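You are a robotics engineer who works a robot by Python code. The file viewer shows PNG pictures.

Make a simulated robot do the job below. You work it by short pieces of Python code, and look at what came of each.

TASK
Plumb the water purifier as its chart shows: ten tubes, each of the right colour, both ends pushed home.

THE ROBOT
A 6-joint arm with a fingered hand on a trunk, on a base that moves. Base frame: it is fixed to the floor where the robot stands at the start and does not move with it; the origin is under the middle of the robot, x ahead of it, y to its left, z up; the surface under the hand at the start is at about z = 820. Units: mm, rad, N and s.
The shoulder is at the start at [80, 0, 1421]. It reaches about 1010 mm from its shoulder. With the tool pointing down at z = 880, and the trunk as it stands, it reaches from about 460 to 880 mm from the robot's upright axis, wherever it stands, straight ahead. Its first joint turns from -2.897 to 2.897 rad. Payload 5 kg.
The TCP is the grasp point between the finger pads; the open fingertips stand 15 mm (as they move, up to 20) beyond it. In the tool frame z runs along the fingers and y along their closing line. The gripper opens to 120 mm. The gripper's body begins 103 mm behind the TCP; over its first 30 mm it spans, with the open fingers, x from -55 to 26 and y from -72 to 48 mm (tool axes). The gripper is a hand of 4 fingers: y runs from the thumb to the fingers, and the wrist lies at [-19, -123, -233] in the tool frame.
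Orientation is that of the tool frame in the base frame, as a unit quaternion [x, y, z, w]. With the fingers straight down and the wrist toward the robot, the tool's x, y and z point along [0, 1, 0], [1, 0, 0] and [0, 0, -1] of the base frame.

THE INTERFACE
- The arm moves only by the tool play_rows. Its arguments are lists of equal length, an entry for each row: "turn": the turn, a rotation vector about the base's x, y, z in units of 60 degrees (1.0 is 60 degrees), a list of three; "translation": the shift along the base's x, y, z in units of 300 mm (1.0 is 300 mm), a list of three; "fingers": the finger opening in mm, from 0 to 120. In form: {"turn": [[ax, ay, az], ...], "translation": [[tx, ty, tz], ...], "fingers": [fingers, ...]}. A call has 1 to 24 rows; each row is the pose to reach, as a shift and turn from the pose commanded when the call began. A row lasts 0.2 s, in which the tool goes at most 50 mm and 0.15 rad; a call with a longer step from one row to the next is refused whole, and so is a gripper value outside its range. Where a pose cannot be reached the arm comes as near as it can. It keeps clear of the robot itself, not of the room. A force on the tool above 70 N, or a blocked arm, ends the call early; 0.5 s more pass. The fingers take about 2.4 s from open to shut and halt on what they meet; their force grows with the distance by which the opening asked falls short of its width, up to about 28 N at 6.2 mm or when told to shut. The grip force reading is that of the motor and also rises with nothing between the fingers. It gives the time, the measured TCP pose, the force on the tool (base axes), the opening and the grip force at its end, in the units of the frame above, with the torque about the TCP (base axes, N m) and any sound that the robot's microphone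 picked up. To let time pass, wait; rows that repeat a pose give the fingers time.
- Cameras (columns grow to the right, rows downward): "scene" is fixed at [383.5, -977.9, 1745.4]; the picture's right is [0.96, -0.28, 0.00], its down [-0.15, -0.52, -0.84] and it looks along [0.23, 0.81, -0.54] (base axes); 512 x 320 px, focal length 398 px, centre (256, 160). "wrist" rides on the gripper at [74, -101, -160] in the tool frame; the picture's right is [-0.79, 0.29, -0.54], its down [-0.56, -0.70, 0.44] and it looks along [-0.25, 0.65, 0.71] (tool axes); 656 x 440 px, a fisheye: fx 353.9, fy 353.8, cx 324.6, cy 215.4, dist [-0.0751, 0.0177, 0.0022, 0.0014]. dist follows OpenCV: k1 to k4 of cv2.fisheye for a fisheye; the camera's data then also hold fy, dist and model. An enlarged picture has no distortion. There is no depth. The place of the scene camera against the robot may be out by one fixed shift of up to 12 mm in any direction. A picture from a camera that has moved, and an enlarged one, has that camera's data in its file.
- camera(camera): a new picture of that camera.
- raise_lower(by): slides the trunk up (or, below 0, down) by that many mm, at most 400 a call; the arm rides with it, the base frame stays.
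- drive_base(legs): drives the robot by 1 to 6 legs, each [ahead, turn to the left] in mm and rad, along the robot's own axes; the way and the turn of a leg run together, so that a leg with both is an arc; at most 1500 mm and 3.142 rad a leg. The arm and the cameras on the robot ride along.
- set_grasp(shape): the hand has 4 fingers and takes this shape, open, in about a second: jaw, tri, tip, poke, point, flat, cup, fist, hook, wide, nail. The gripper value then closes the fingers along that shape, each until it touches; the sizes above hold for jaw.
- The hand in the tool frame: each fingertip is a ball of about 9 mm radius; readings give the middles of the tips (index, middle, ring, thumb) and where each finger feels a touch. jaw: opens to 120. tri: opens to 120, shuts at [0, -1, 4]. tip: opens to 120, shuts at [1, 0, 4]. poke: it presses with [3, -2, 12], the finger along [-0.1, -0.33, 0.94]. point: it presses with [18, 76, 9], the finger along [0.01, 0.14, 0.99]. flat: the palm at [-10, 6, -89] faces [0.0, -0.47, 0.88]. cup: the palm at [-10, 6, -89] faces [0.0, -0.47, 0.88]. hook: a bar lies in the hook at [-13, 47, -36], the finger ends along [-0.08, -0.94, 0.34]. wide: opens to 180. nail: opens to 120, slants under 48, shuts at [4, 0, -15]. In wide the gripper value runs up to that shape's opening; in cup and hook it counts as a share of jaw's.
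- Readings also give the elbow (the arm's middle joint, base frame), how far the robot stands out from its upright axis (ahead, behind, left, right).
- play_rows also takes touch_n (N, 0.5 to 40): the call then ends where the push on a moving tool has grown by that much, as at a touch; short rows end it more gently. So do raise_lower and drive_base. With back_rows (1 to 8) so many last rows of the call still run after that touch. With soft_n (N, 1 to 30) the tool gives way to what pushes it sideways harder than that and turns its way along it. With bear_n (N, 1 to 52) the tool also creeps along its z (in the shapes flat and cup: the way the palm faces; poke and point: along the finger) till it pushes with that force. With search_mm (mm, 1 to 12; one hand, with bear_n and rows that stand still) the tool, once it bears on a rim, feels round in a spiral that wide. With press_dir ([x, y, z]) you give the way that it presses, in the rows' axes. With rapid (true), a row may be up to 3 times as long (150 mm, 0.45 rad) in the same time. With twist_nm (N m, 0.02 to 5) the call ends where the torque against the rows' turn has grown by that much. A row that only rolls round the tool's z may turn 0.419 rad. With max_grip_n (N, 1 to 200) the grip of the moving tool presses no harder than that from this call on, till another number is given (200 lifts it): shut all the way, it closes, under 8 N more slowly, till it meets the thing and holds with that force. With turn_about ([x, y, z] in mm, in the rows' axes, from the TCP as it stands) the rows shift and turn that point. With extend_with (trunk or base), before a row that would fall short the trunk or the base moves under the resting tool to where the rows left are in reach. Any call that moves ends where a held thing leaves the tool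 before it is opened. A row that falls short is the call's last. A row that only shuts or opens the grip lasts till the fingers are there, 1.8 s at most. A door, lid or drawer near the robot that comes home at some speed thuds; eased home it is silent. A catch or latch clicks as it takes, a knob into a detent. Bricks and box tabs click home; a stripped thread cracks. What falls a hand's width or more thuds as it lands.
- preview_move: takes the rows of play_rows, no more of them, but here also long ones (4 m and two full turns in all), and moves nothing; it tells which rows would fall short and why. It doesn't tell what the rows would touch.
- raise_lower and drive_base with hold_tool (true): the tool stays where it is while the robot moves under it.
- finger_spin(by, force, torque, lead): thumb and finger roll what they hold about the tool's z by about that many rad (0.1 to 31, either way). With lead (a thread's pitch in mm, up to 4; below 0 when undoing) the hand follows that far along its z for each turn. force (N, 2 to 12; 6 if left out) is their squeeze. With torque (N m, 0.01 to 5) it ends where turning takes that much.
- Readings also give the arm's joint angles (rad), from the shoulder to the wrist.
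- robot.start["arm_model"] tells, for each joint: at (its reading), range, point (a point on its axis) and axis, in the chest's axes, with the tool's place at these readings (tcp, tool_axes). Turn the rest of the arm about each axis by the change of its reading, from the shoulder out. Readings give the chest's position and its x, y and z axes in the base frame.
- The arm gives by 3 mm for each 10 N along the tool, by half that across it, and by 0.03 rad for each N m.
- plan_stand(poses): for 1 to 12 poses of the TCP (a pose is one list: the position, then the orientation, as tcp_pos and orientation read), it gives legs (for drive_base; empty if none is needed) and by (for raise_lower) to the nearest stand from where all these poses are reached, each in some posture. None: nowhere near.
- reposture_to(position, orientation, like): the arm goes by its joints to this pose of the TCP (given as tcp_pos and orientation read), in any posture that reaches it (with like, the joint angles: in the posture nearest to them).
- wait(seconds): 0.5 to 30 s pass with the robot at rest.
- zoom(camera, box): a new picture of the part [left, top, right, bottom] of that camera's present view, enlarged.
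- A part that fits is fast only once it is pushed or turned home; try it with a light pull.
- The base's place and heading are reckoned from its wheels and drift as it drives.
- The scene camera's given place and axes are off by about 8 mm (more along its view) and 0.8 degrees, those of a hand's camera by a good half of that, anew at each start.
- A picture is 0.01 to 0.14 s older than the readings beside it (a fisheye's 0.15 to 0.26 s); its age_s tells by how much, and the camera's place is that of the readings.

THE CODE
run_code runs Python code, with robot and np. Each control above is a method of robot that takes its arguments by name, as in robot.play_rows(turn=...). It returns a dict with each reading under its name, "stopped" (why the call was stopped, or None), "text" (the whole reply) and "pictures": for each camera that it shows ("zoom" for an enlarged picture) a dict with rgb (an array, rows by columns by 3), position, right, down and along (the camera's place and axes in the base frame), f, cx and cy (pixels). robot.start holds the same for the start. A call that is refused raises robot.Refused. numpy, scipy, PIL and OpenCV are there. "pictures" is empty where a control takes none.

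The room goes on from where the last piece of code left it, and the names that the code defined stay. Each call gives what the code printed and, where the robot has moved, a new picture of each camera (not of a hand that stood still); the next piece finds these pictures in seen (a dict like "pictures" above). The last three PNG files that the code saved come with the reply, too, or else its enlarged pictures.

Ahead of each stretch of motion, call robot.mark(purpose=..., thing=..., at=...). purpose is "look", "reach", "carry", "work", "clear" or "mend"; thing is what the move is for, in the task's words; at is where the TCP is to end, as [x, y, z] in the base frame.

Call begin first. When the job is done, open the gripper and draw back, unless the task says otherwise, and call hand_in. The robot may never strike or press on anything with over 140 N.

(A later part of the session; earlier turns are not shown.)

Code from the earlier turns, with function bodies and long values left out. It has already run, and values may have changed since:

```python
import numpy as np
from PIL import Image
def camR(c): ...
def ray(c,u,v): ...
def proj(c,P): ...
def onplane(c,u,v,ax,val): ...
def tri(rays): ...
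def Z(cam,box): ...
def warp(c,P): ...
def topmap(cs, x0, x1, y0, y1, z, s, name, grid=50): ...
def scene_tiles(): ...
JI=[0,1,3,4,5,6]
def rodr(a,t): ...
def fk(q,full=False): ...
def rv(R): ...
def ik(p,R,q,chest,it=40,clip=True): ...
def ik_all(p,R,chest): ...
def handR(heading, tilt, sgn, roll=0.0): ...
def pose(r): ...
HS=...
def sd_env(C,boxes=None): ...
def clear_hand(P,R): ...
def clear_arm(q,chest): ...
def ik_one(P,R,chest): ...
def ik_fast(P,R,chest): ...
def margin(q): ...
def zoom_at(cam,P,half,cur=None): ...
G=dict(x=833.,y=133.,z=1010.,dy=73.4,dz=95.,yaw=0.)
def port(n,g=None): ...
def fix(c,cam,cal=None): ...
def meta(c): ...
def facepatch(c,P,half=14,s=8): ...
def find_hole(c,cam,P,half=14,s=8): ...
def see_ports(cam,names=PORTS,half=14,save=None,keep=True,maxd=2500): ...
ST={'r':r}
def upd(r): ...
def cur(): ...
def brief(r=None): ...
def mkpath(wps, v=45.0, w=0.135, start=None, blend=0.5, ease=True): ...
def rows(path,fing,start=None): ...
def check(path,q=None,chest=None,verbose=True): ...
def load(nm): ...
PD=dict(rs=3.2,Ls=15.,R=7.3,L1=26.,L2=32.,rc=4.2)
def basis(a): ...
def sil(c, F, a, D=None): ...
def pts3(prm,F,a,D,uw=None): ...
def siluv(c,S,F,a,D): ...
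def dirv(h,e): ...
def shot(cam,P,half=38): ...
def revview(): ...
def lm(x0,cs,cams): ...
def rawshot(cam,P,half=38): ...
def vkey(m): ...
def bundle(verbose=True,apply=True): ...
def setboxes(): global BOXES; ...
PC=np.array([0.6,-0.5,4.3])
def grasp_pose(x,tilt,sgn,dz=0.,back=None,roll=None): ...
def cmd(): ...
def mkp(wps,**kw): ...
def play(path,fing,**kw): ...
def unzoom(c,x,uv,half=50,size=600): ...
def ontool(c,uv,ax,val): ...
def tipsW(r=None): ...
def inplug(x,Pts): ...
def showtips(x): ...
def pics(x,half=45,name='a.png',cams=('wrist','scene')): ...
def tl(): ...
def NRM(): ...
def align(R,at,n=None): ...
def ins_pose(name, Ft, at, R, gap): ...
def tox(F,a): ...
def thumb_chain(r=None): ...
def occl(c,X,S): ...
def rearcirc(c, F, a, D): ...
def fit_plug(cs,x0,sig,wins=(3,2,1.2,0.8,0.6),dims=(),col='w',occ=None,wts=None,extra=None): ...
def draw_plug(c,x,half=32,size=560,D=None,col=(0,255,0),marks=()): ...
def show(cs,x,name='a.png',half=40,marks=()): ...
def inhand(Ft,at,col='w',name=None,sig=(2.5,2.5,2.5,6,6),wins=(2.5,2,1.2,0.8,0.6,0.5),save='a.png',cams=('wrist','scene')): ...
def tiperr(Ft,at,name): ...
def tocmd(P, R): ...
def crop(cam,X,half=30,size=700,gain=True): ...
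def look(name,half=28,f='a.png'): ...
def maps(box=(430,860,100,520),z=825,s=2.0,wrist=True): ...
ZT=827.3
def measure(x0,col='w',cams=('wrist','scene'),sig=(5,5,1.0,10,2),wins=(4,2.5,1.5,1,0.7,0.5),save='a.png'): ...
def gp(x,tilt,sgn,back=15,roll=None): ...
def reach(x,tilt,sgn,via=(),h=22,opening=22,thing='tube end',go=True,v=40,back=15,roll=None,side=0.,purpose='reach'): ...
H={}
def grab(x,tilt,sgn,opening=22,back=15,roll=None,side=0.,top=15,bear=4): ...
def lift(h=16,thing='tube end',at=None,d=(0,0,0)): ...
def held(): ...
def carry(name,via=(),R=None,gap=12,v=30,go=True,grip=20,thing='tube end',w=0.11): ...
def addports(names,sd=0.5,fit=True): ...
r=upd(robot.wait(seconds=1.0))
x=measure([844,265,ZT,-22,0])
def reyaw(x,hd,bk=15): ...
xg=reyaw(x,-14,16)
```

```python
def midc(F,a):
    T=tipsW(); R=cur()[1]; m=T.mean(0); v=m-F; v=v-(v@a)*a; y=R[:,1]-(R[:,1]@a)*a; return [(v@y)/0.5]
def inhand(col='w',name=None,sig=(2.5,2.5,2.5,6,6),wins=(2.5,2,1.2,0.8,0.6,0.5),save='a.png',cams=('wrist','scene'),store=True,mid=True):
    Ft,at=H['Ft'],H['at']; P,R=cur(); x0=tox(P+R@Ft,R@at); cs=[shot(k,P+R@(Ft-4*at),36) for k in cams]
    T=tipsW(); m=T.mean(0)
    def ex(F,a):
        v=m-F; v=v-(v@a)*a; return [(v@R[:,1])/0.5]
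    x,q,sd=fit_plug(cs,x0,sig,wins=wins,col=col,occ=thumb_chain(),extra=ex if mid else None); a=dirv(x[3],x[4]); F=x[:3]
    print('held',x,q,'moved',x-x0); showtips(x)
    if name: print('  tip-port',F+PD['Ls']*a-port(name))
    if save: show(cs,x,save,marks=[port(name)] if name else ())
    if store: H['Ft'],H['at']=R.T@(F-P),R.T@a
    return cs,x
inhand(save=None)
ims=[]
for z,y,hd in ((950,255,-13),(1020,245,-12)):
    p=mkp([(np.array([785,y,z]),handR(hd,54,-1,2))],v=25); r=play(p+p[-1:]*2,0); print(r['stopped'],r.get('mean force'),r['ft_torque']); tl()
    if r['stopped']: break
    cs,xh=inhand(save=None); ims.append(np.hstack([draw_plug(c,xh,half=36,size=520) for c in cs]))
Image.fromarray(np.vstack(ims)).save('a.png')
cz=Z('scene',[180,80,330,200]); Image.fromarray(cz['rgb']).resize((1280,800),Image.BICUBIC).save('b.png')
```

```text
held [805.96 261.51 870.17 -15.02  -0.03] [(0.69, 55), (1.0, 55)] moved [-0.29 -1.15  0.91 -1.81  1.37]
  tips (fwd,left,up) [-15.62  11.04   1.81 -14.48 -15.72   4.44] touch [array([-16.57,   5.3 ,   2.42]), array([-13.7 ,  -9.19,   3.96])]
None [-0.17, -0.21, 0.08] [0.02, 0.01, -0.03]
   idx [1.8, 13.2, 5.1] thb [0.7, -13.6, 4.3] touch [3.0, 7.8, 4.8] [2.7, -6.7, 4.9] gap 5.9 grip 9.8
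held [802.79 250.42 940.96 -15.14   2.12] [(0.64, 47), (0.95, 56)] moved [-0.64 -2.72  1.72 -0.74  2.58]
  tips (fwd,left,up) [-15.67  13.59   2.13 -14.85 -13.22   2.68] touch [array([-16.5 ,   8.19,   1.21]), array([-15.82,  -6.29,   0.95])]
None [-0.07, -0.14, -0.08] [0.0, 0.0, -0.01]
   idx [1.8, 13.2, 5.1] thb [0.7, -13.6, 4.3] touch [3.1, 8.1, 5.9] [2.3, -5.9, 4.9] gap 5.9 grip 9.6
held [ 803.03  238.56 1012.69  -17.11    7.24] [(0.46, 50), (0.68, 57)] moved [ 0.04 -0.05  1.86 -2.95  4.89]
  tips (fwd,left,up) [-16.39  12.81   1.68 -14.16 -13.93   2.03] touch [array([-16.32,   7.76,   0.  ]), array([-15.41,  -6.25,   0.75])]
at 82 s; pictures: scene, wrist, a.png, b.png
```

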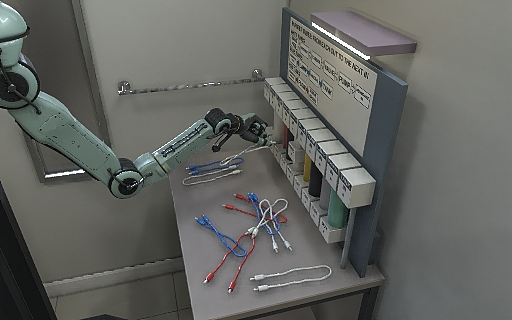

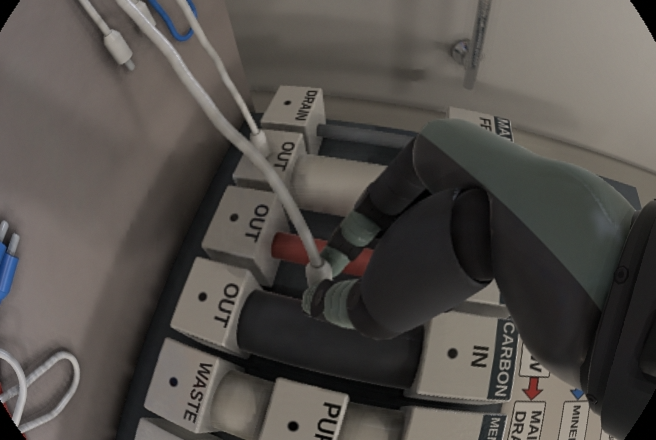

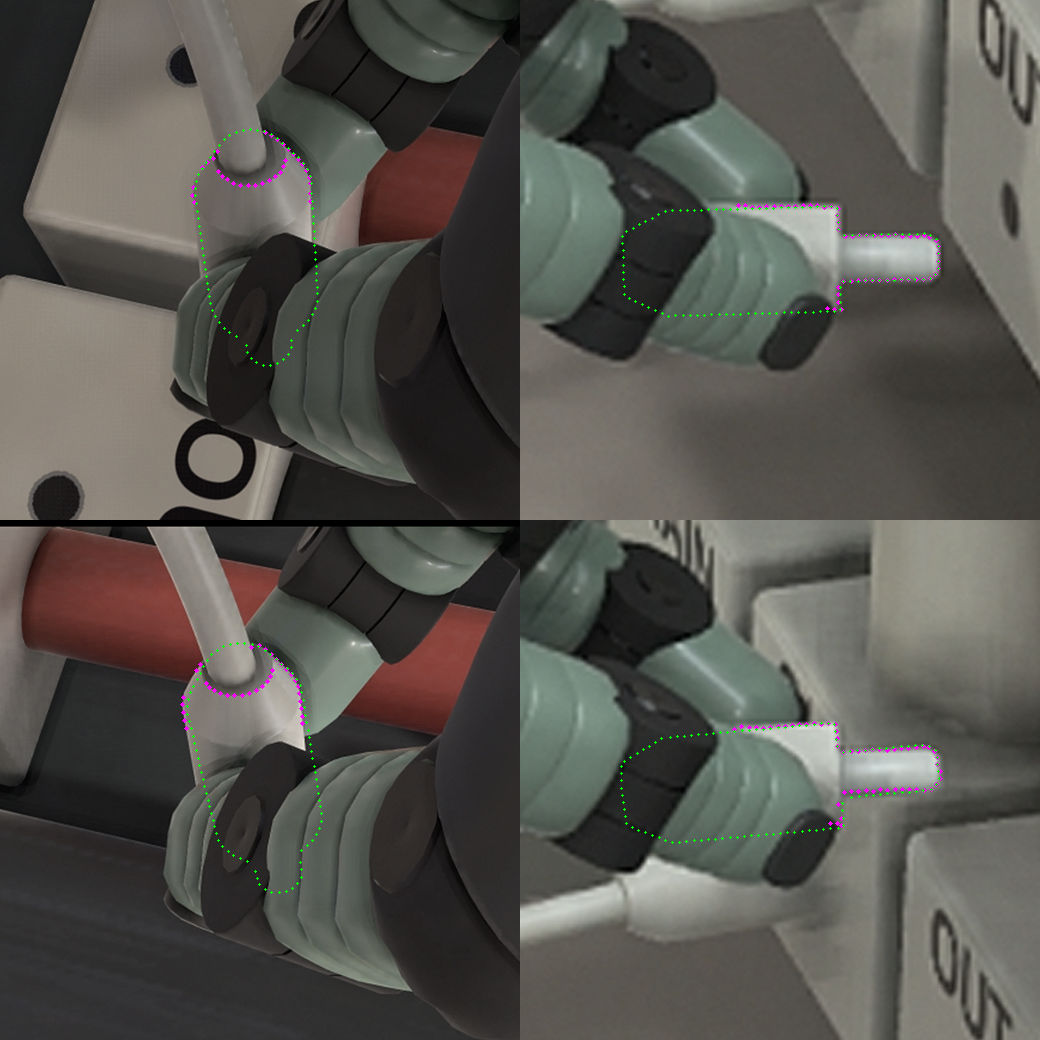

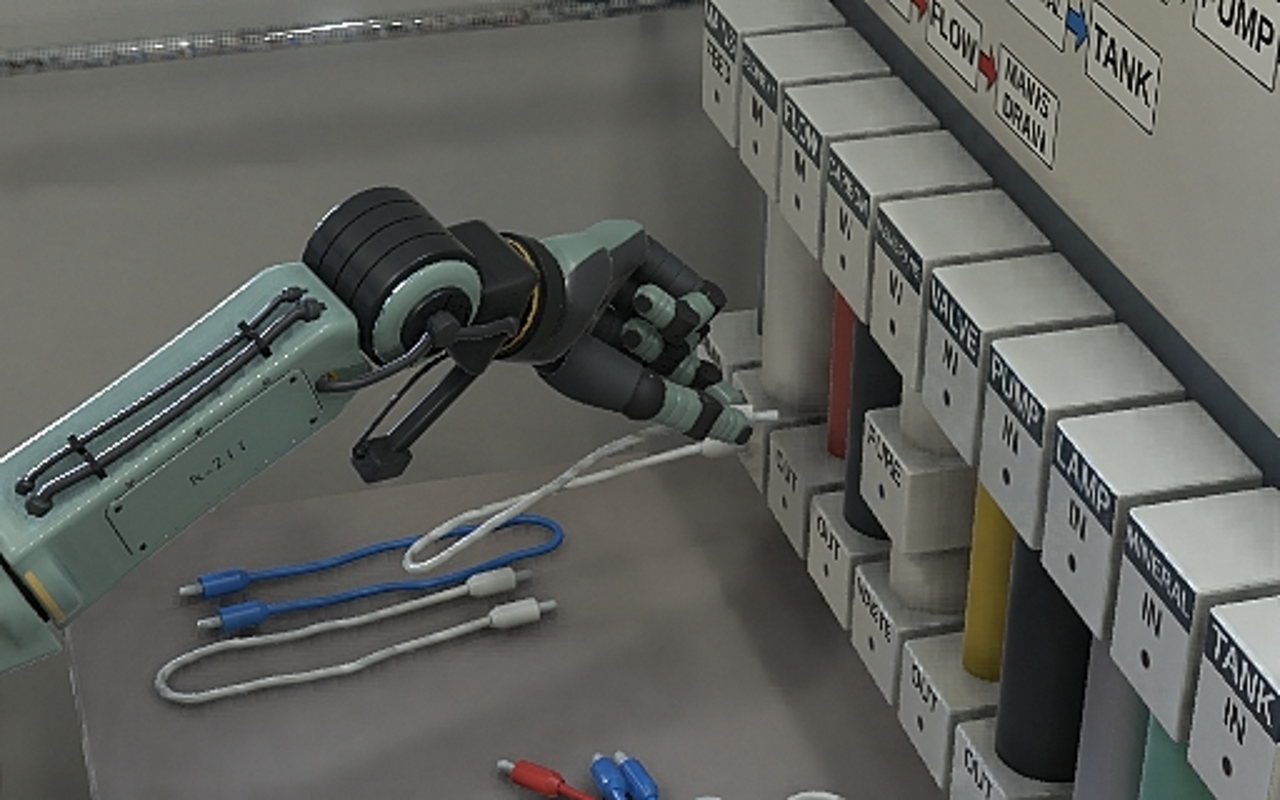

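```python
p=mkp([(np.array([788,236,1085.]),handR(-8,52,-1,2))],v=30); r=play(p+p[-1:]*1,0); print(r['stopped'],r.get('mean force'),r['ft_torque']); tl()
cs,xh=inhand()
cz=Z('scene',[180,80,330,200]); Image.fromarray(cz['rgb']).resize((1280,800),Image.BICUBIC).save('b.png')
```

```text
None None [-0.03, 0.01, -0.01]
   idx [1.3, 13.7, 5.6] thb [1.0, -14.1, 3.7] touch [2.0, 7.8, 6.2] [1.5, -6.5, 5.1] gap 6.1 grip 9.8
held [ 807.79  232.78 1076.86  -10.15    7.03] [(0.73, 51), (0.75, 52)] moved [-0.03  1.02 -0.45  2.56  1.59]
  tips (fwd,left,up) [-14.8   13.05   2.5  -15.05 -14.8    3.13] touch [array([-14.69,   7.19,   1.38]), array([-14.66,  -7.15,   2.04])]
at 85 s; pictures: scene, wrist, a.png, b.png
```

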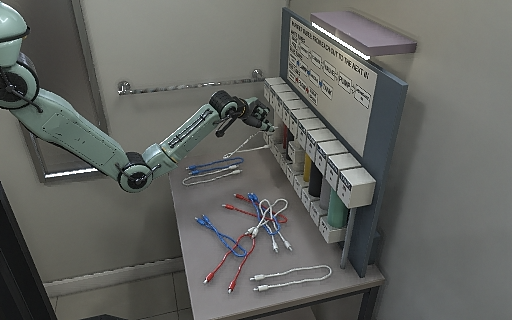

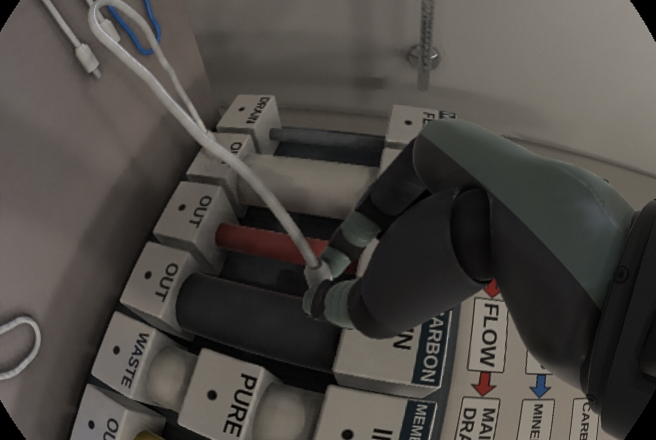

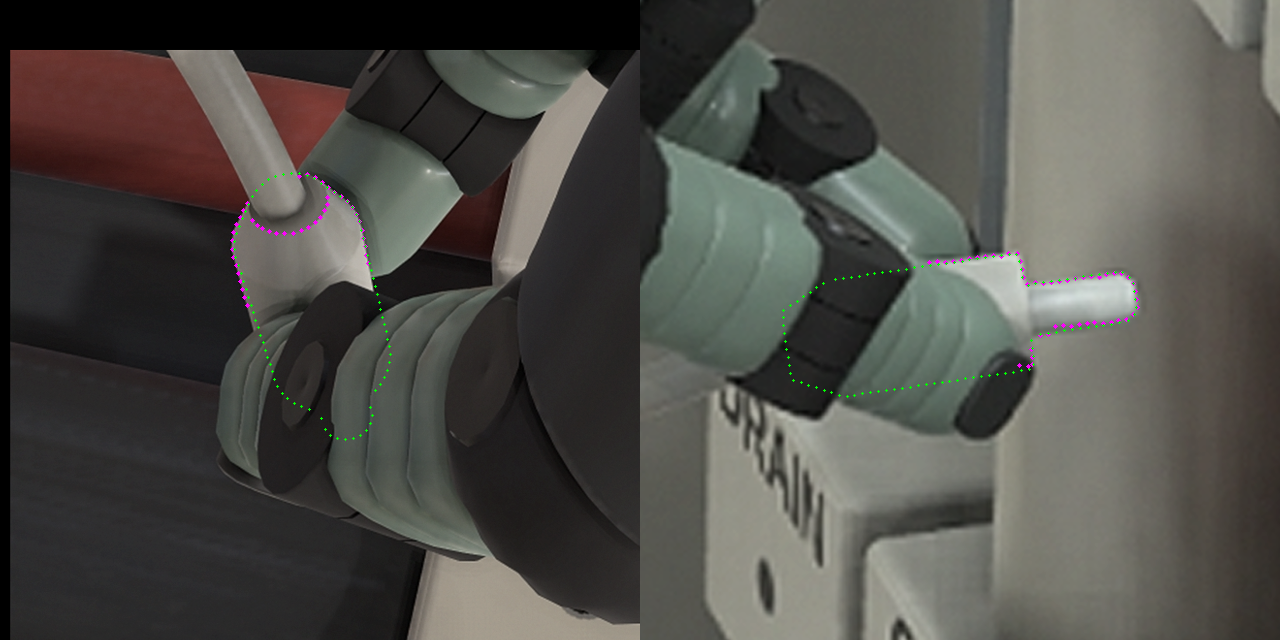

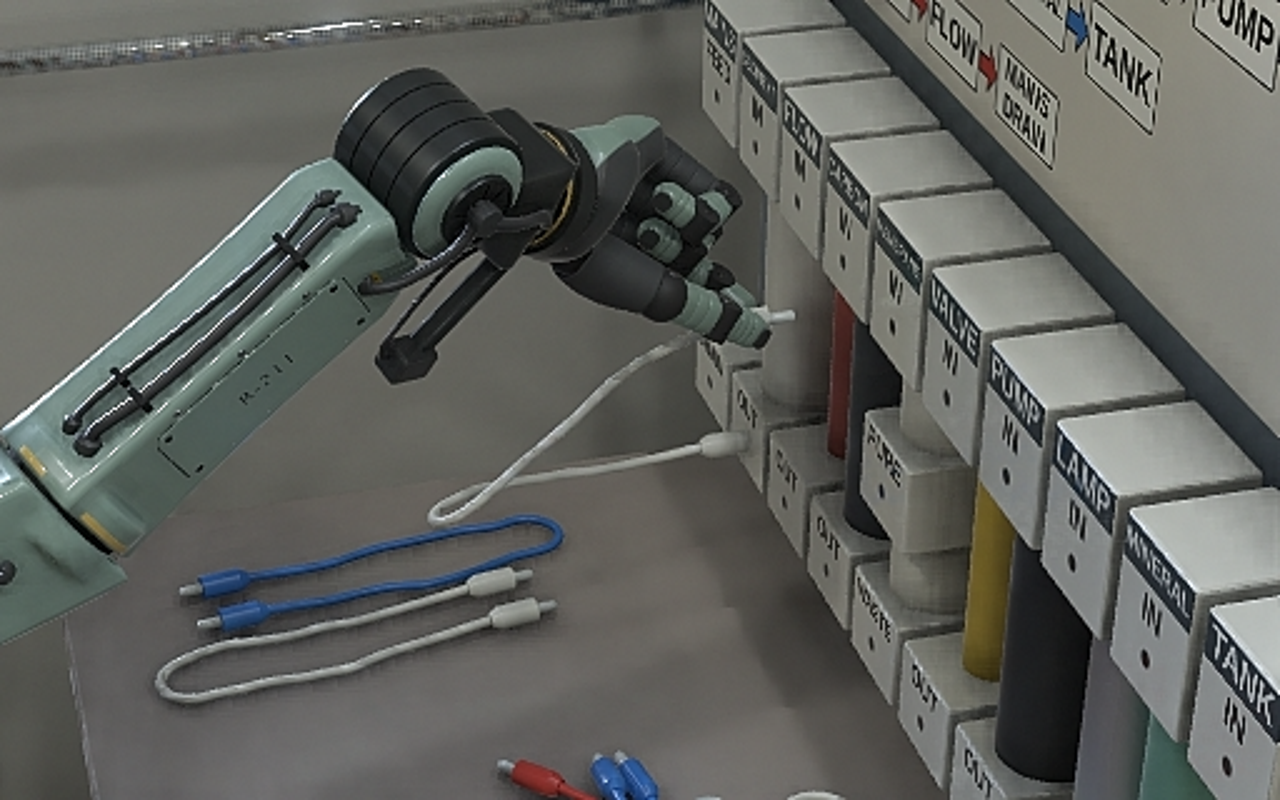

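```python
def ins_pose(name,Ft,at,R,gap,up=2.5):
    n=dirv(np.degrees(G['yaw']),up); Rn=align(R,at,n); return port(name)-NRM()*gap-Rn@(Ft+PD['Ls']*at),Rn
def tiperr(name):
    P,R=cur(); return P+R@(H['Ft']+PD['Ls']*H['at'])-port(name)
Pi,Ri=ins_pose('t3',H['Ft'],H['at'],cur()[1],8)
print(clear_hand(*ins_pose('t3',H['Ft'],H['at'],cur()[1],-14))[[6,7,8,9,10]])
p=mkp([(Pi,Ri)],v=20,w=0.08); r=play(p+p[-1:]*2,0); print(r['stopped']); tl()
addports(['t4','t5','m4'],fit=False)
cs,xh=inhand(name='t3')
```

```text
[21.14 23.55  5.47 14.97 59.09]
None
   idx [2.2, 14.5, 6.3] thb [-0.9, -12.2, 2.1] touch [2.9, 8.1, 7.0] [1.8, -5.9, 5.7] gap 6.0 grip 10.6
{'t4': array([-0.74, -1.68]), 'm4': array([-0.58, -1.49])}
held [ 826.12  223.65 1108.47   -2.28   14.54] [(0.61, 56), (0.49, 55)] moved [-0.62 -0.28  1.76 -2.51 12.42]
  tips (fwd,left,up) [-14.8   13.54   2.61 -12.57 -13.22   6.98] touch [array([-14.57,   7.18,   1.45]), array([-13.36,  -6.82,   2.7 ])]
  tip-port [-7.29 -2.88  1.68]
at 88 s; pictures: scene, wrist, a.png
```

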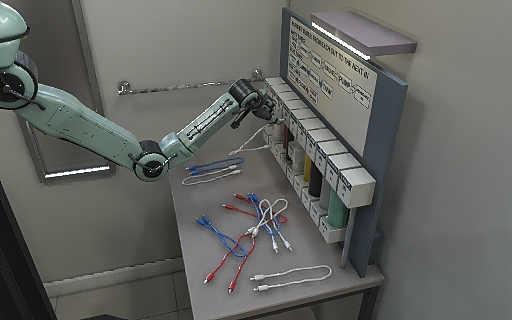

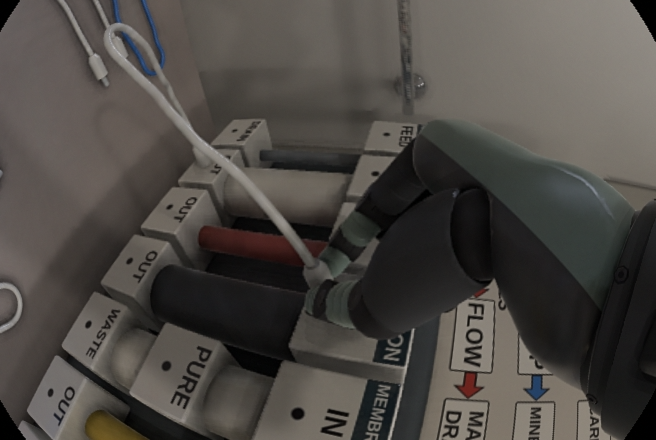

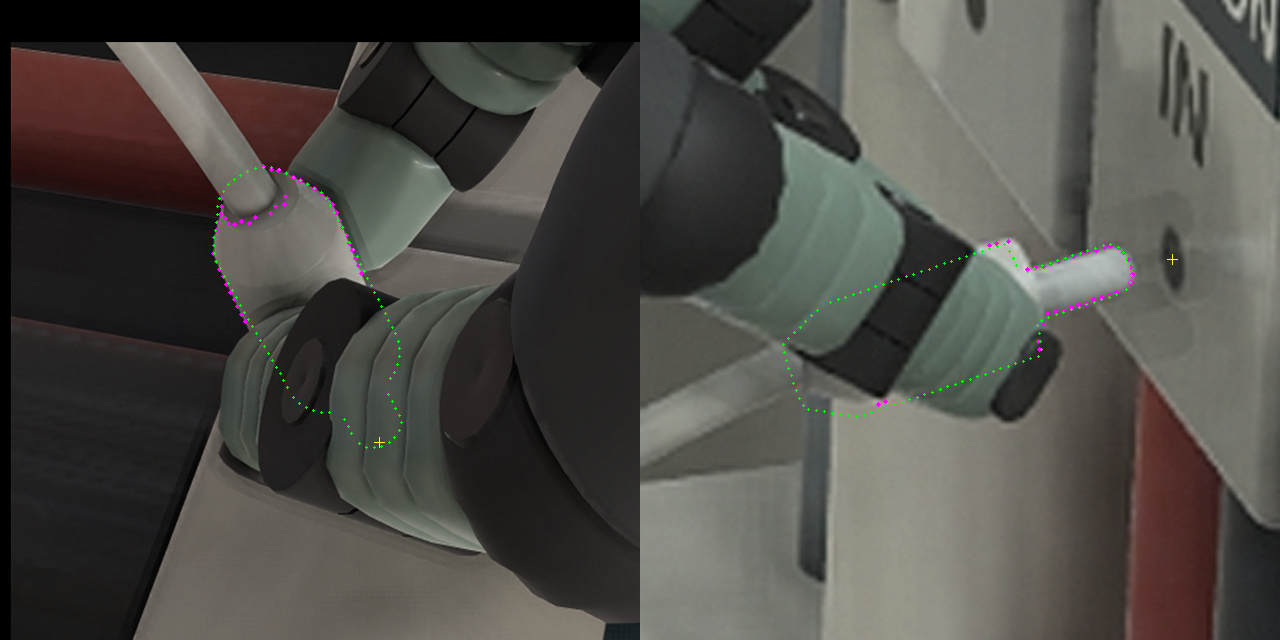

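```python
robot.mark(purpose='work',thing='white tube end into CARBON IN',at=(cmd()[0]+[21,2,2]).round().tolist())
Pm,Rm=cur(); Pc,Rc=cmd(); print(Pm-Pc)
e=tiperr('t3'); B=Pm+np.array([0,-e[1]-0.4,-e[2]-0.6])
r=play([(B+[2,0,0],Rc),(B+[4.5,0,0],Rc),(B+[6.5,0,0],Rc),(B+[8.5,0,0.2],Rc),(B+[10.5,0,0.6],Rc),(B+[12.5,0,1.2],Rc),(B+[14,0,1.6],Rc)],0,touch_n=4)
print(r['stopped'],r['wrist_force'],tiperr('t3')); tl(); look('t3')
```

```text
[ 1.82 -1.88 -2.82]
stopped in row 5: the force on the tool changed by as much as was asked; the commanded pose now lies on the row's line, as far along as the tool got [0.7, 0.7, 0.3] [-1.29 -1.56 -3.52]
   idx [1.8, 12.8, 5.1] thb [0.3, -12.9, 2.8] touch [3.3, 7.9, 6.1] [0.9, -5.7, 5.0] gap 6.7 grip 16.9
at 90 s; pictures: scene, wrist, a.png
```

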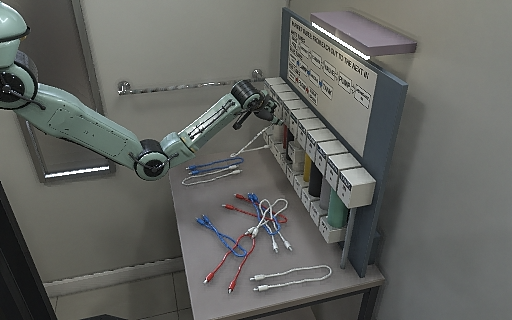

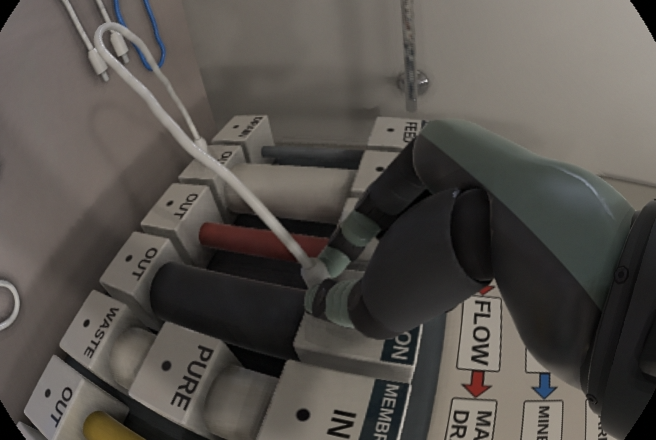

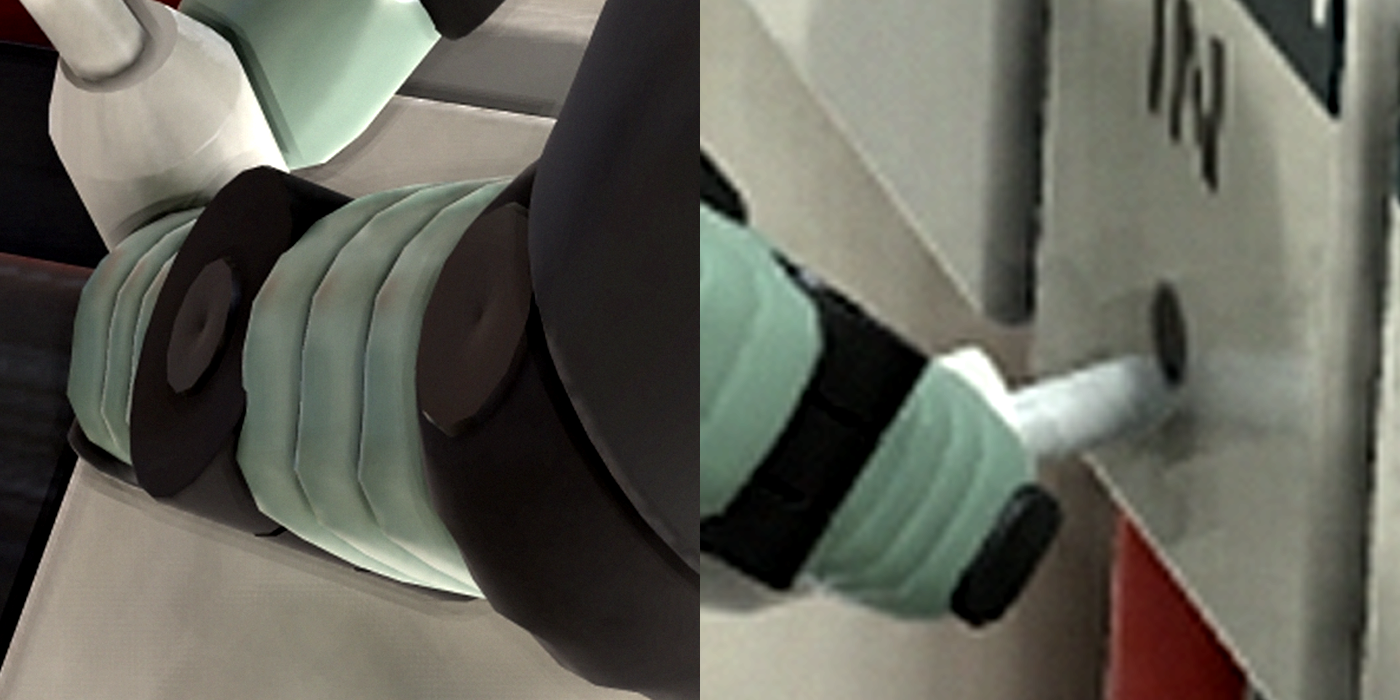

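```python
Pc,Rc=cmd(); print(cur()[0]-Pc)
r=play([(Pc+[0,1.0,2.5],Rc),(Pc+[0.3,1.6,4.4],Rc),(Pc+[0.6,1.6,4.4],Rc)],0)
print(r['stopped'],r['wrist_force'],tiperr('t3')); tl(); look('t3')
```

```text
[ 0.   -1.08 -2.92]
None [1.1, -0.5, -0.6] [-1.49  0.44  1.28]
   idx [1.5, 13.5, 4.7] thb [0.3, -12.9, 2.8] touch [3.2, 7.9, 7.7] [2.0, -6.2, 5.9] gap 6.7 grip 10.5
at 94 s; pictures: scene, wrist, a.png
```

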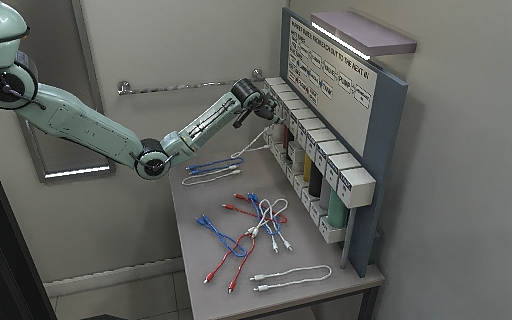

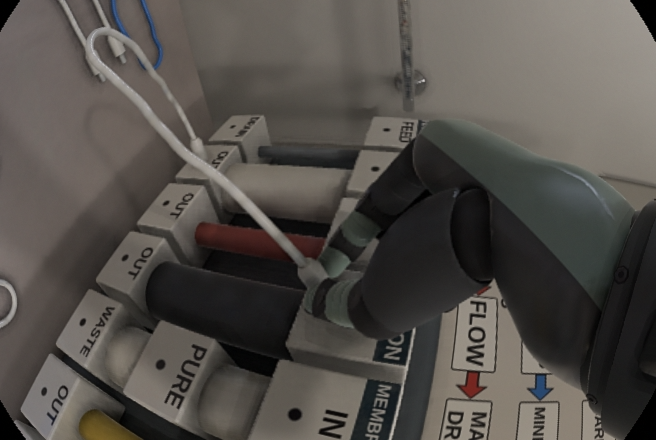

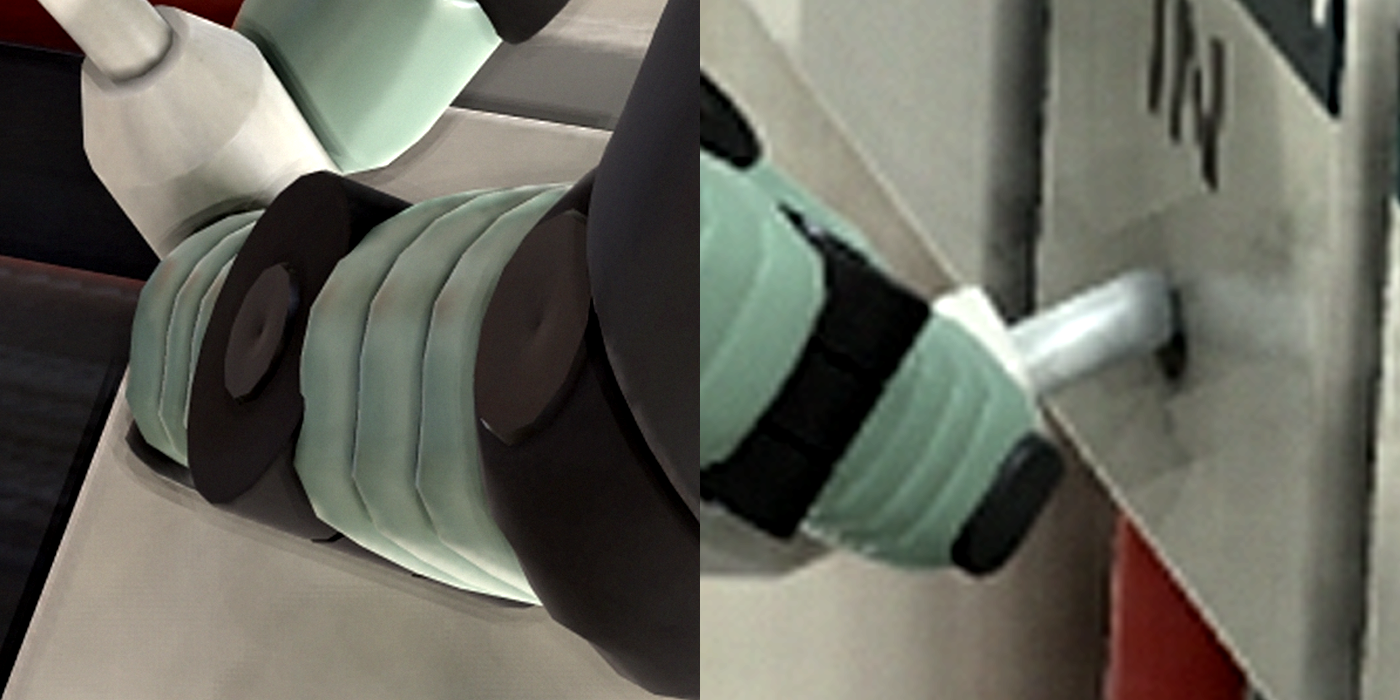

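```python
Pc,Rc=cmd()
r=play([(Pc+[0,0,z],Rc) for z in (-1.2,-2.4,-2.8,-2.8,-2.8)],0,bear_n=3.5,press_dir=[1,0,0])
print(r['stopped'],r['wrist_force'],tiperr('t3')); tl(); look('t3')
```

```text
stopped in row 1: the held thing left the tool; the commanded pose is now the measured one [0.7, -0.1, -0.7] [-1.39  0.72  0.78]
   idx [3.7, 6.7, 4.8] thb [0.2, -5.3, 3.5] touch None None gap 0.0 grip 21.7
at 96 s; pictures: scene, wrist, a.png
```

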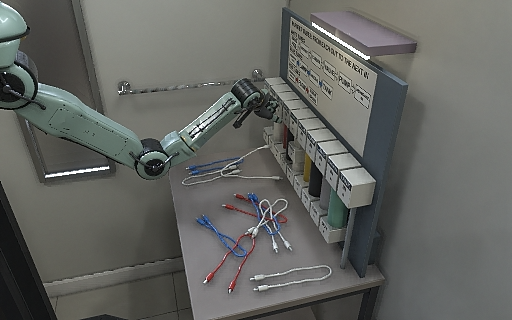

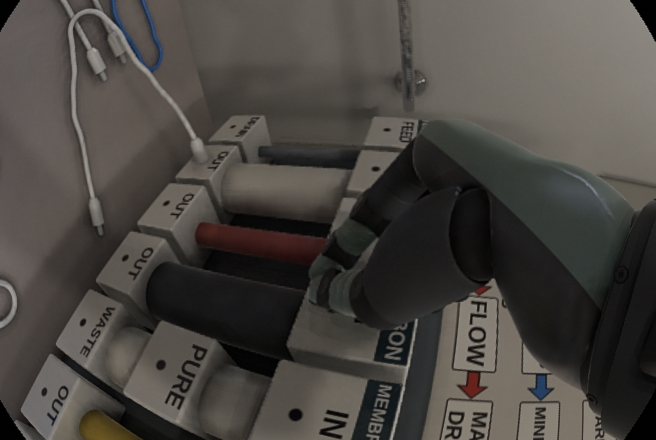

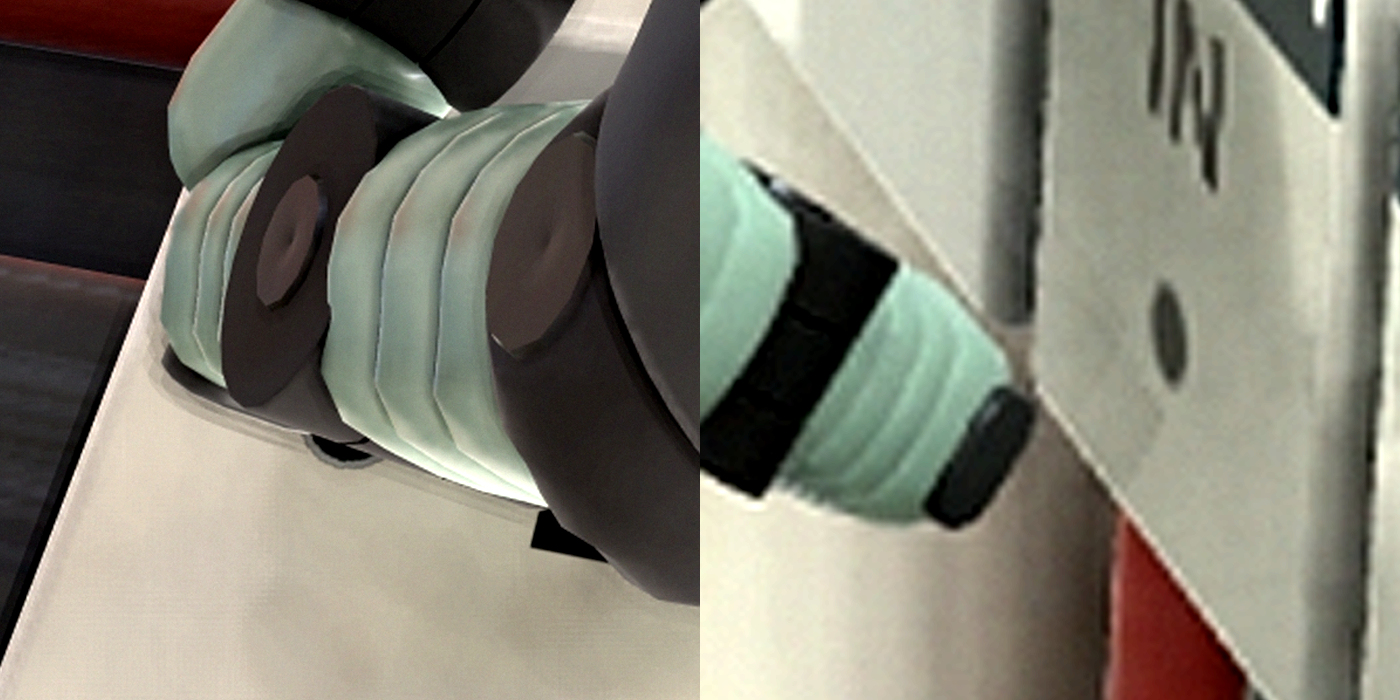

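```python
def qfor(P,R,cz,q0=None):
    s=ik_fast(P,R,[0,0,cz]); return s[0] if s else None
for i in (0,1,2,3,4,5,7,9):
    for sg,tl_,ro in ((-1,50,-65),(-1,50,-90),(-1,50,65),(-1,50,90),(1,25,75),(1,25,90)):
        R=handR(0,tl_,sg,ro); P=port('t%d'%i)-[15,0,0]-R@PC; o=[]
        for cz in (1540,1420,1300):
            q=qfor(P,R,cz); o.append('-' if q is None else '%.2f %s'%(margin(q),np.round(q[JI][3:],1)))
        d=clear_hand(P,R); print('t%d'%i,sg,ro,'hand %d(%d)'%(d.min(),d.argmin()),o)
x=measure([845,260,ZT,-22,0],wins=(8,5,3,2,1,0.7,0.5))
```

```text
t0 -1 -65 hand 23(9) ['-', '-', '-']
t0 -1 -90 hand 20(8) ['-', '-', '-']
t0 -1 65 hand 8(8) ['-', '0.36 [ 2.3 -0.6 -2.6]', '1.00 [ 1.8 -0.4 -2. ]']
t0 -1 90 hand 8(8) ['-', '-', '0.01 [ 2.8 -0.7 -2.8]']
t0 1 75 hand 14(0) ['0.49 [ 0.5 -0.9  2.2]', '0.62 [ 0.4 -1.3  2.4]', '0.52 [ 0.4 -1.5  2.5]']
t0 1 90 hand 16(3) ['0.40 [ 0.8 -0.8  2. ]', '0.69 [ 0.7 -1.1  2.3]', '0.54 [ 0.6 -1.3  2.5]']
t1 -1 -65 hand 7(8) ['-', '-', '-']
t1 -1 -90 hand 11(8) ['-', '-', '-']
t1 -1 65 hand 7(8) ['-', '0.60 [ 2.2 -0.7 -2.4]', '1.17 [ 1.7 -0.5 -1.8]']
t1 -1 90 hand 7(8) ['-', '-', '0.19 [ 2.7 -0.7 -2.5]']
t1 1 75 hand 14(0) ['0.79 [ 0.5 -1.1  2.2]', '0.60 [ 0.4 -1.4  2.3]', '0.40 [ 0.4 -1.6  2.4]']
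t1 1 90 hand 16(3) ['0.71 [ 0.8 -1.   2. ]', '0.73 [ 0.7 -1.3  2.3]', '0.55 [ 0.7 -1.5  2.4]']
t2 -1 -65 hand 7(8) ['0.24 [-0.7 -1.  -1.4]', '0.62 [-0.6 -1.4 -1.7]', '0.43 [-0.5 -1.6 -1.8]']
t2 -1 -90 hand 11(8) ['-', '-', '-']
t2 -1 65 hand 7(8) ['-', '0.76 [ 2.  -0.7 -2.2]', '1.21 [ 1.6 -0.7 -1.7]']
t2 -1 90 hand 7(8) ['-', '0.15 [ 2.7 -1.1 -2.6]', '0.34 [ 2.5 -0.7 -2.3]']
t2 1 75 hand 13(0) ['0.76 [ 0.5 -1.2  2.1]', '0.51 [ 0.5 -1.5  2.3]', '0.30 [ 0.5 -1.7  2.4]']
t2 1 90 hand 15(3) ['0.84 [ 0.8 -1.1  2. ]', '0.64 [ 0.7 -1.4  2.2]', '0.46 [ 0.7 -1.5  2.4]']
t3 -1 -65 hand 6(8) ['0.79 [-0.5 -1.2 -1.7]', '0.53 [-0.5 -1.5 -1.9]', '0.34 [-0.5 -1.7 -2. ]']
t3 -1 -90 hand 10(8) ['-', '0.58 [-0.9 -1.4 -1.8]', '0.41 [-0.9 -1.6 -2.1]']
t3 -1 65 hand 6(8) ['0.31 [ 2.3 -1.1 -2.7]', '0.85 [ 2.  -0.9 -2.1]', '1.19 [ 1.7 -0.8 -1.7]']
t3 -1 90 hand 6(8) ['-', '0.26 [ 2.6 -1.1 -2.5]', '0.46 [ 2.4 -0.7 -2.2]']
t3 1 75 hand 13(0) ['0.67 [ 0.6 -1.3  2. ]', '0.43 [ 0.5 -1.6  2.2]', '0.23 [ 0.5 -1.8  2.3]']
t3 1 90 hand 15(3) ['0.77 [ 0.9 -1.2  1.9]', '0.55 [ 0.8 -1.5  2.1]', '0.38 [ 0.8 -1.6  2.3]']
t4 -1 -65 hand 6(8) ['0.74 [-0.5 -1.3 -1.9]', '0.49 [-0.4 -1.5 -2. ]', '0.29 [-0.5 -1.7 -2.1]']
t4 -1 -90 hand 10(8) ['0.63 [-0.9 -1.2 -1.7]', '0.55 [-0.8 -1.5 -2. ]', '0.38 [-0.8 -1.6 -2.2]']
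t4 -1 65 hand 6(8) ['-', '0.91 [ 1.9 -1.  -2.1]', '1.11 [ 1.7 -0.9 -1.7]']
t4 -1 90 hand 6(8) ['-', '0.35 [ 2.5 -1.1 -2.3]', '0.54 [ 2.3 -0.8 -2. ]']
t4 1 75 hand 12(0) ['0.61 [ 0.6 -1.4  1.9]', '0.37 [ 0.6 -1.6  2.1]', '0.18 [ 0.6 -1.8  2.2]']
t4 1 90 hand 14(3) ['0.68 [ 0.9 -1.3  1.8]', '0.48 [ 0.9 -1.5  2.1]', '0.31 [ 0.9 -1.7  2.3]']
t5 -1 -65 hand 6(8) ['0.73 [-0.4 -1.3 -2. ]', '0.47 [-0.4 -1.5 -2.1]', '0.26 [-0.4 -1.7 -2.2]']
t5 -1 -90 hand 9(8) ['0.78 [-0.8 -1.2 -1.9]', '0.56 [-0.8 -1.4 -2.2]', '0.38 [-0.8 -1.6 -2.3]']
t5 -1 65 hand 6(8) ['-', '0.90 [ 1.9 -1.1 -2.1]', '0.99 [ 1.8 -1.  -1.7]']
t5 -1 90 hand 6(8) ['-', '0.42 [ 2.4 -1.2 -2.3]', '0.58 [ 2.3 -0.9 -1.9]']
t5 1 75 hand 12(0) ['0.55 [ 0.6 -1.5  1.8]', '0.32 [ 0.6 -1.7  2. ]', '0.14 [ 0.7 -1.9  2.1]']
t5 1 90 hand 14(3) ['0.62 [ 0.9 -1.4  1.7]', '0.41 [ 0.9 -1.6  2. ]', '0.25 [ 0.9 -1.8  2.2]']
t7 -1 -65 hand 5(8) ['0.75 [-0.2 -1.2 -2.3]', '0.49 [-0.2 -1.5 -2.3]', '0.26 [-0.2 -1.7 -2.4]']
t7 -1 -90 hand 9(8) ['0.81 [-0.7 -1.1 -2.2]', '0.61 [-0.7 -1.4 -2.4]', '0.43 [-0.6 -1.6 -2.6]']
t7 -1 65 hand 5(8) ['-', '0.53 [ 2.  -1.4 -2.2]', '0.74 [ 1.9 -1.3 -1.8]']
t7 -1 90 hand 5(8) ['-', '-', '0.60 [ 2.3 -1.2 -1.8]']
t7 1 75 hand 11(0) ['0.54 [ 0.7 -1.5  1.5]', '0.29 [ 0.7 -1.7  1.8]', '0.12 [ 0.7 -1.9  1.9]']
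t7 1 90 hand 13(3) ['-', '0.35 [ 0.9 -1.7  1.7]', '0.20 [ 1.  -1.8  1.9]']
t9 -1 -65 hand 4(8) ['0.49 [-0.1 -1.2 -2.5]', '0.47 [-0.1 -1.5 -2.5]', '0.33 [-0.1 -1.7 -2.5]']
t9 -1 -90 hand 8(8) ['0.57 [-0.6 -1.  -2.4]', '0.40 [-0.5 -1.2 -2.6]', '0.28 [-0.5 -1.5 -2.7]']
t9 -1 65 hand 4(8) ['-', '-', '-']
t9 -1 90 hand 14(8) ['-', '-', '-']
t9 1 75 hand 10(0) ['-', '-', '-']
t9 1 90 hand 12(3) ['-', '-', '-']
plug [846.19 258.65 828.53 -21.23   0.82] [(0.87, 141), (0.98, 109)] sd [0.05 0.06 0.08 0.26 0.29]
at 96 s; pictures: a.png
```

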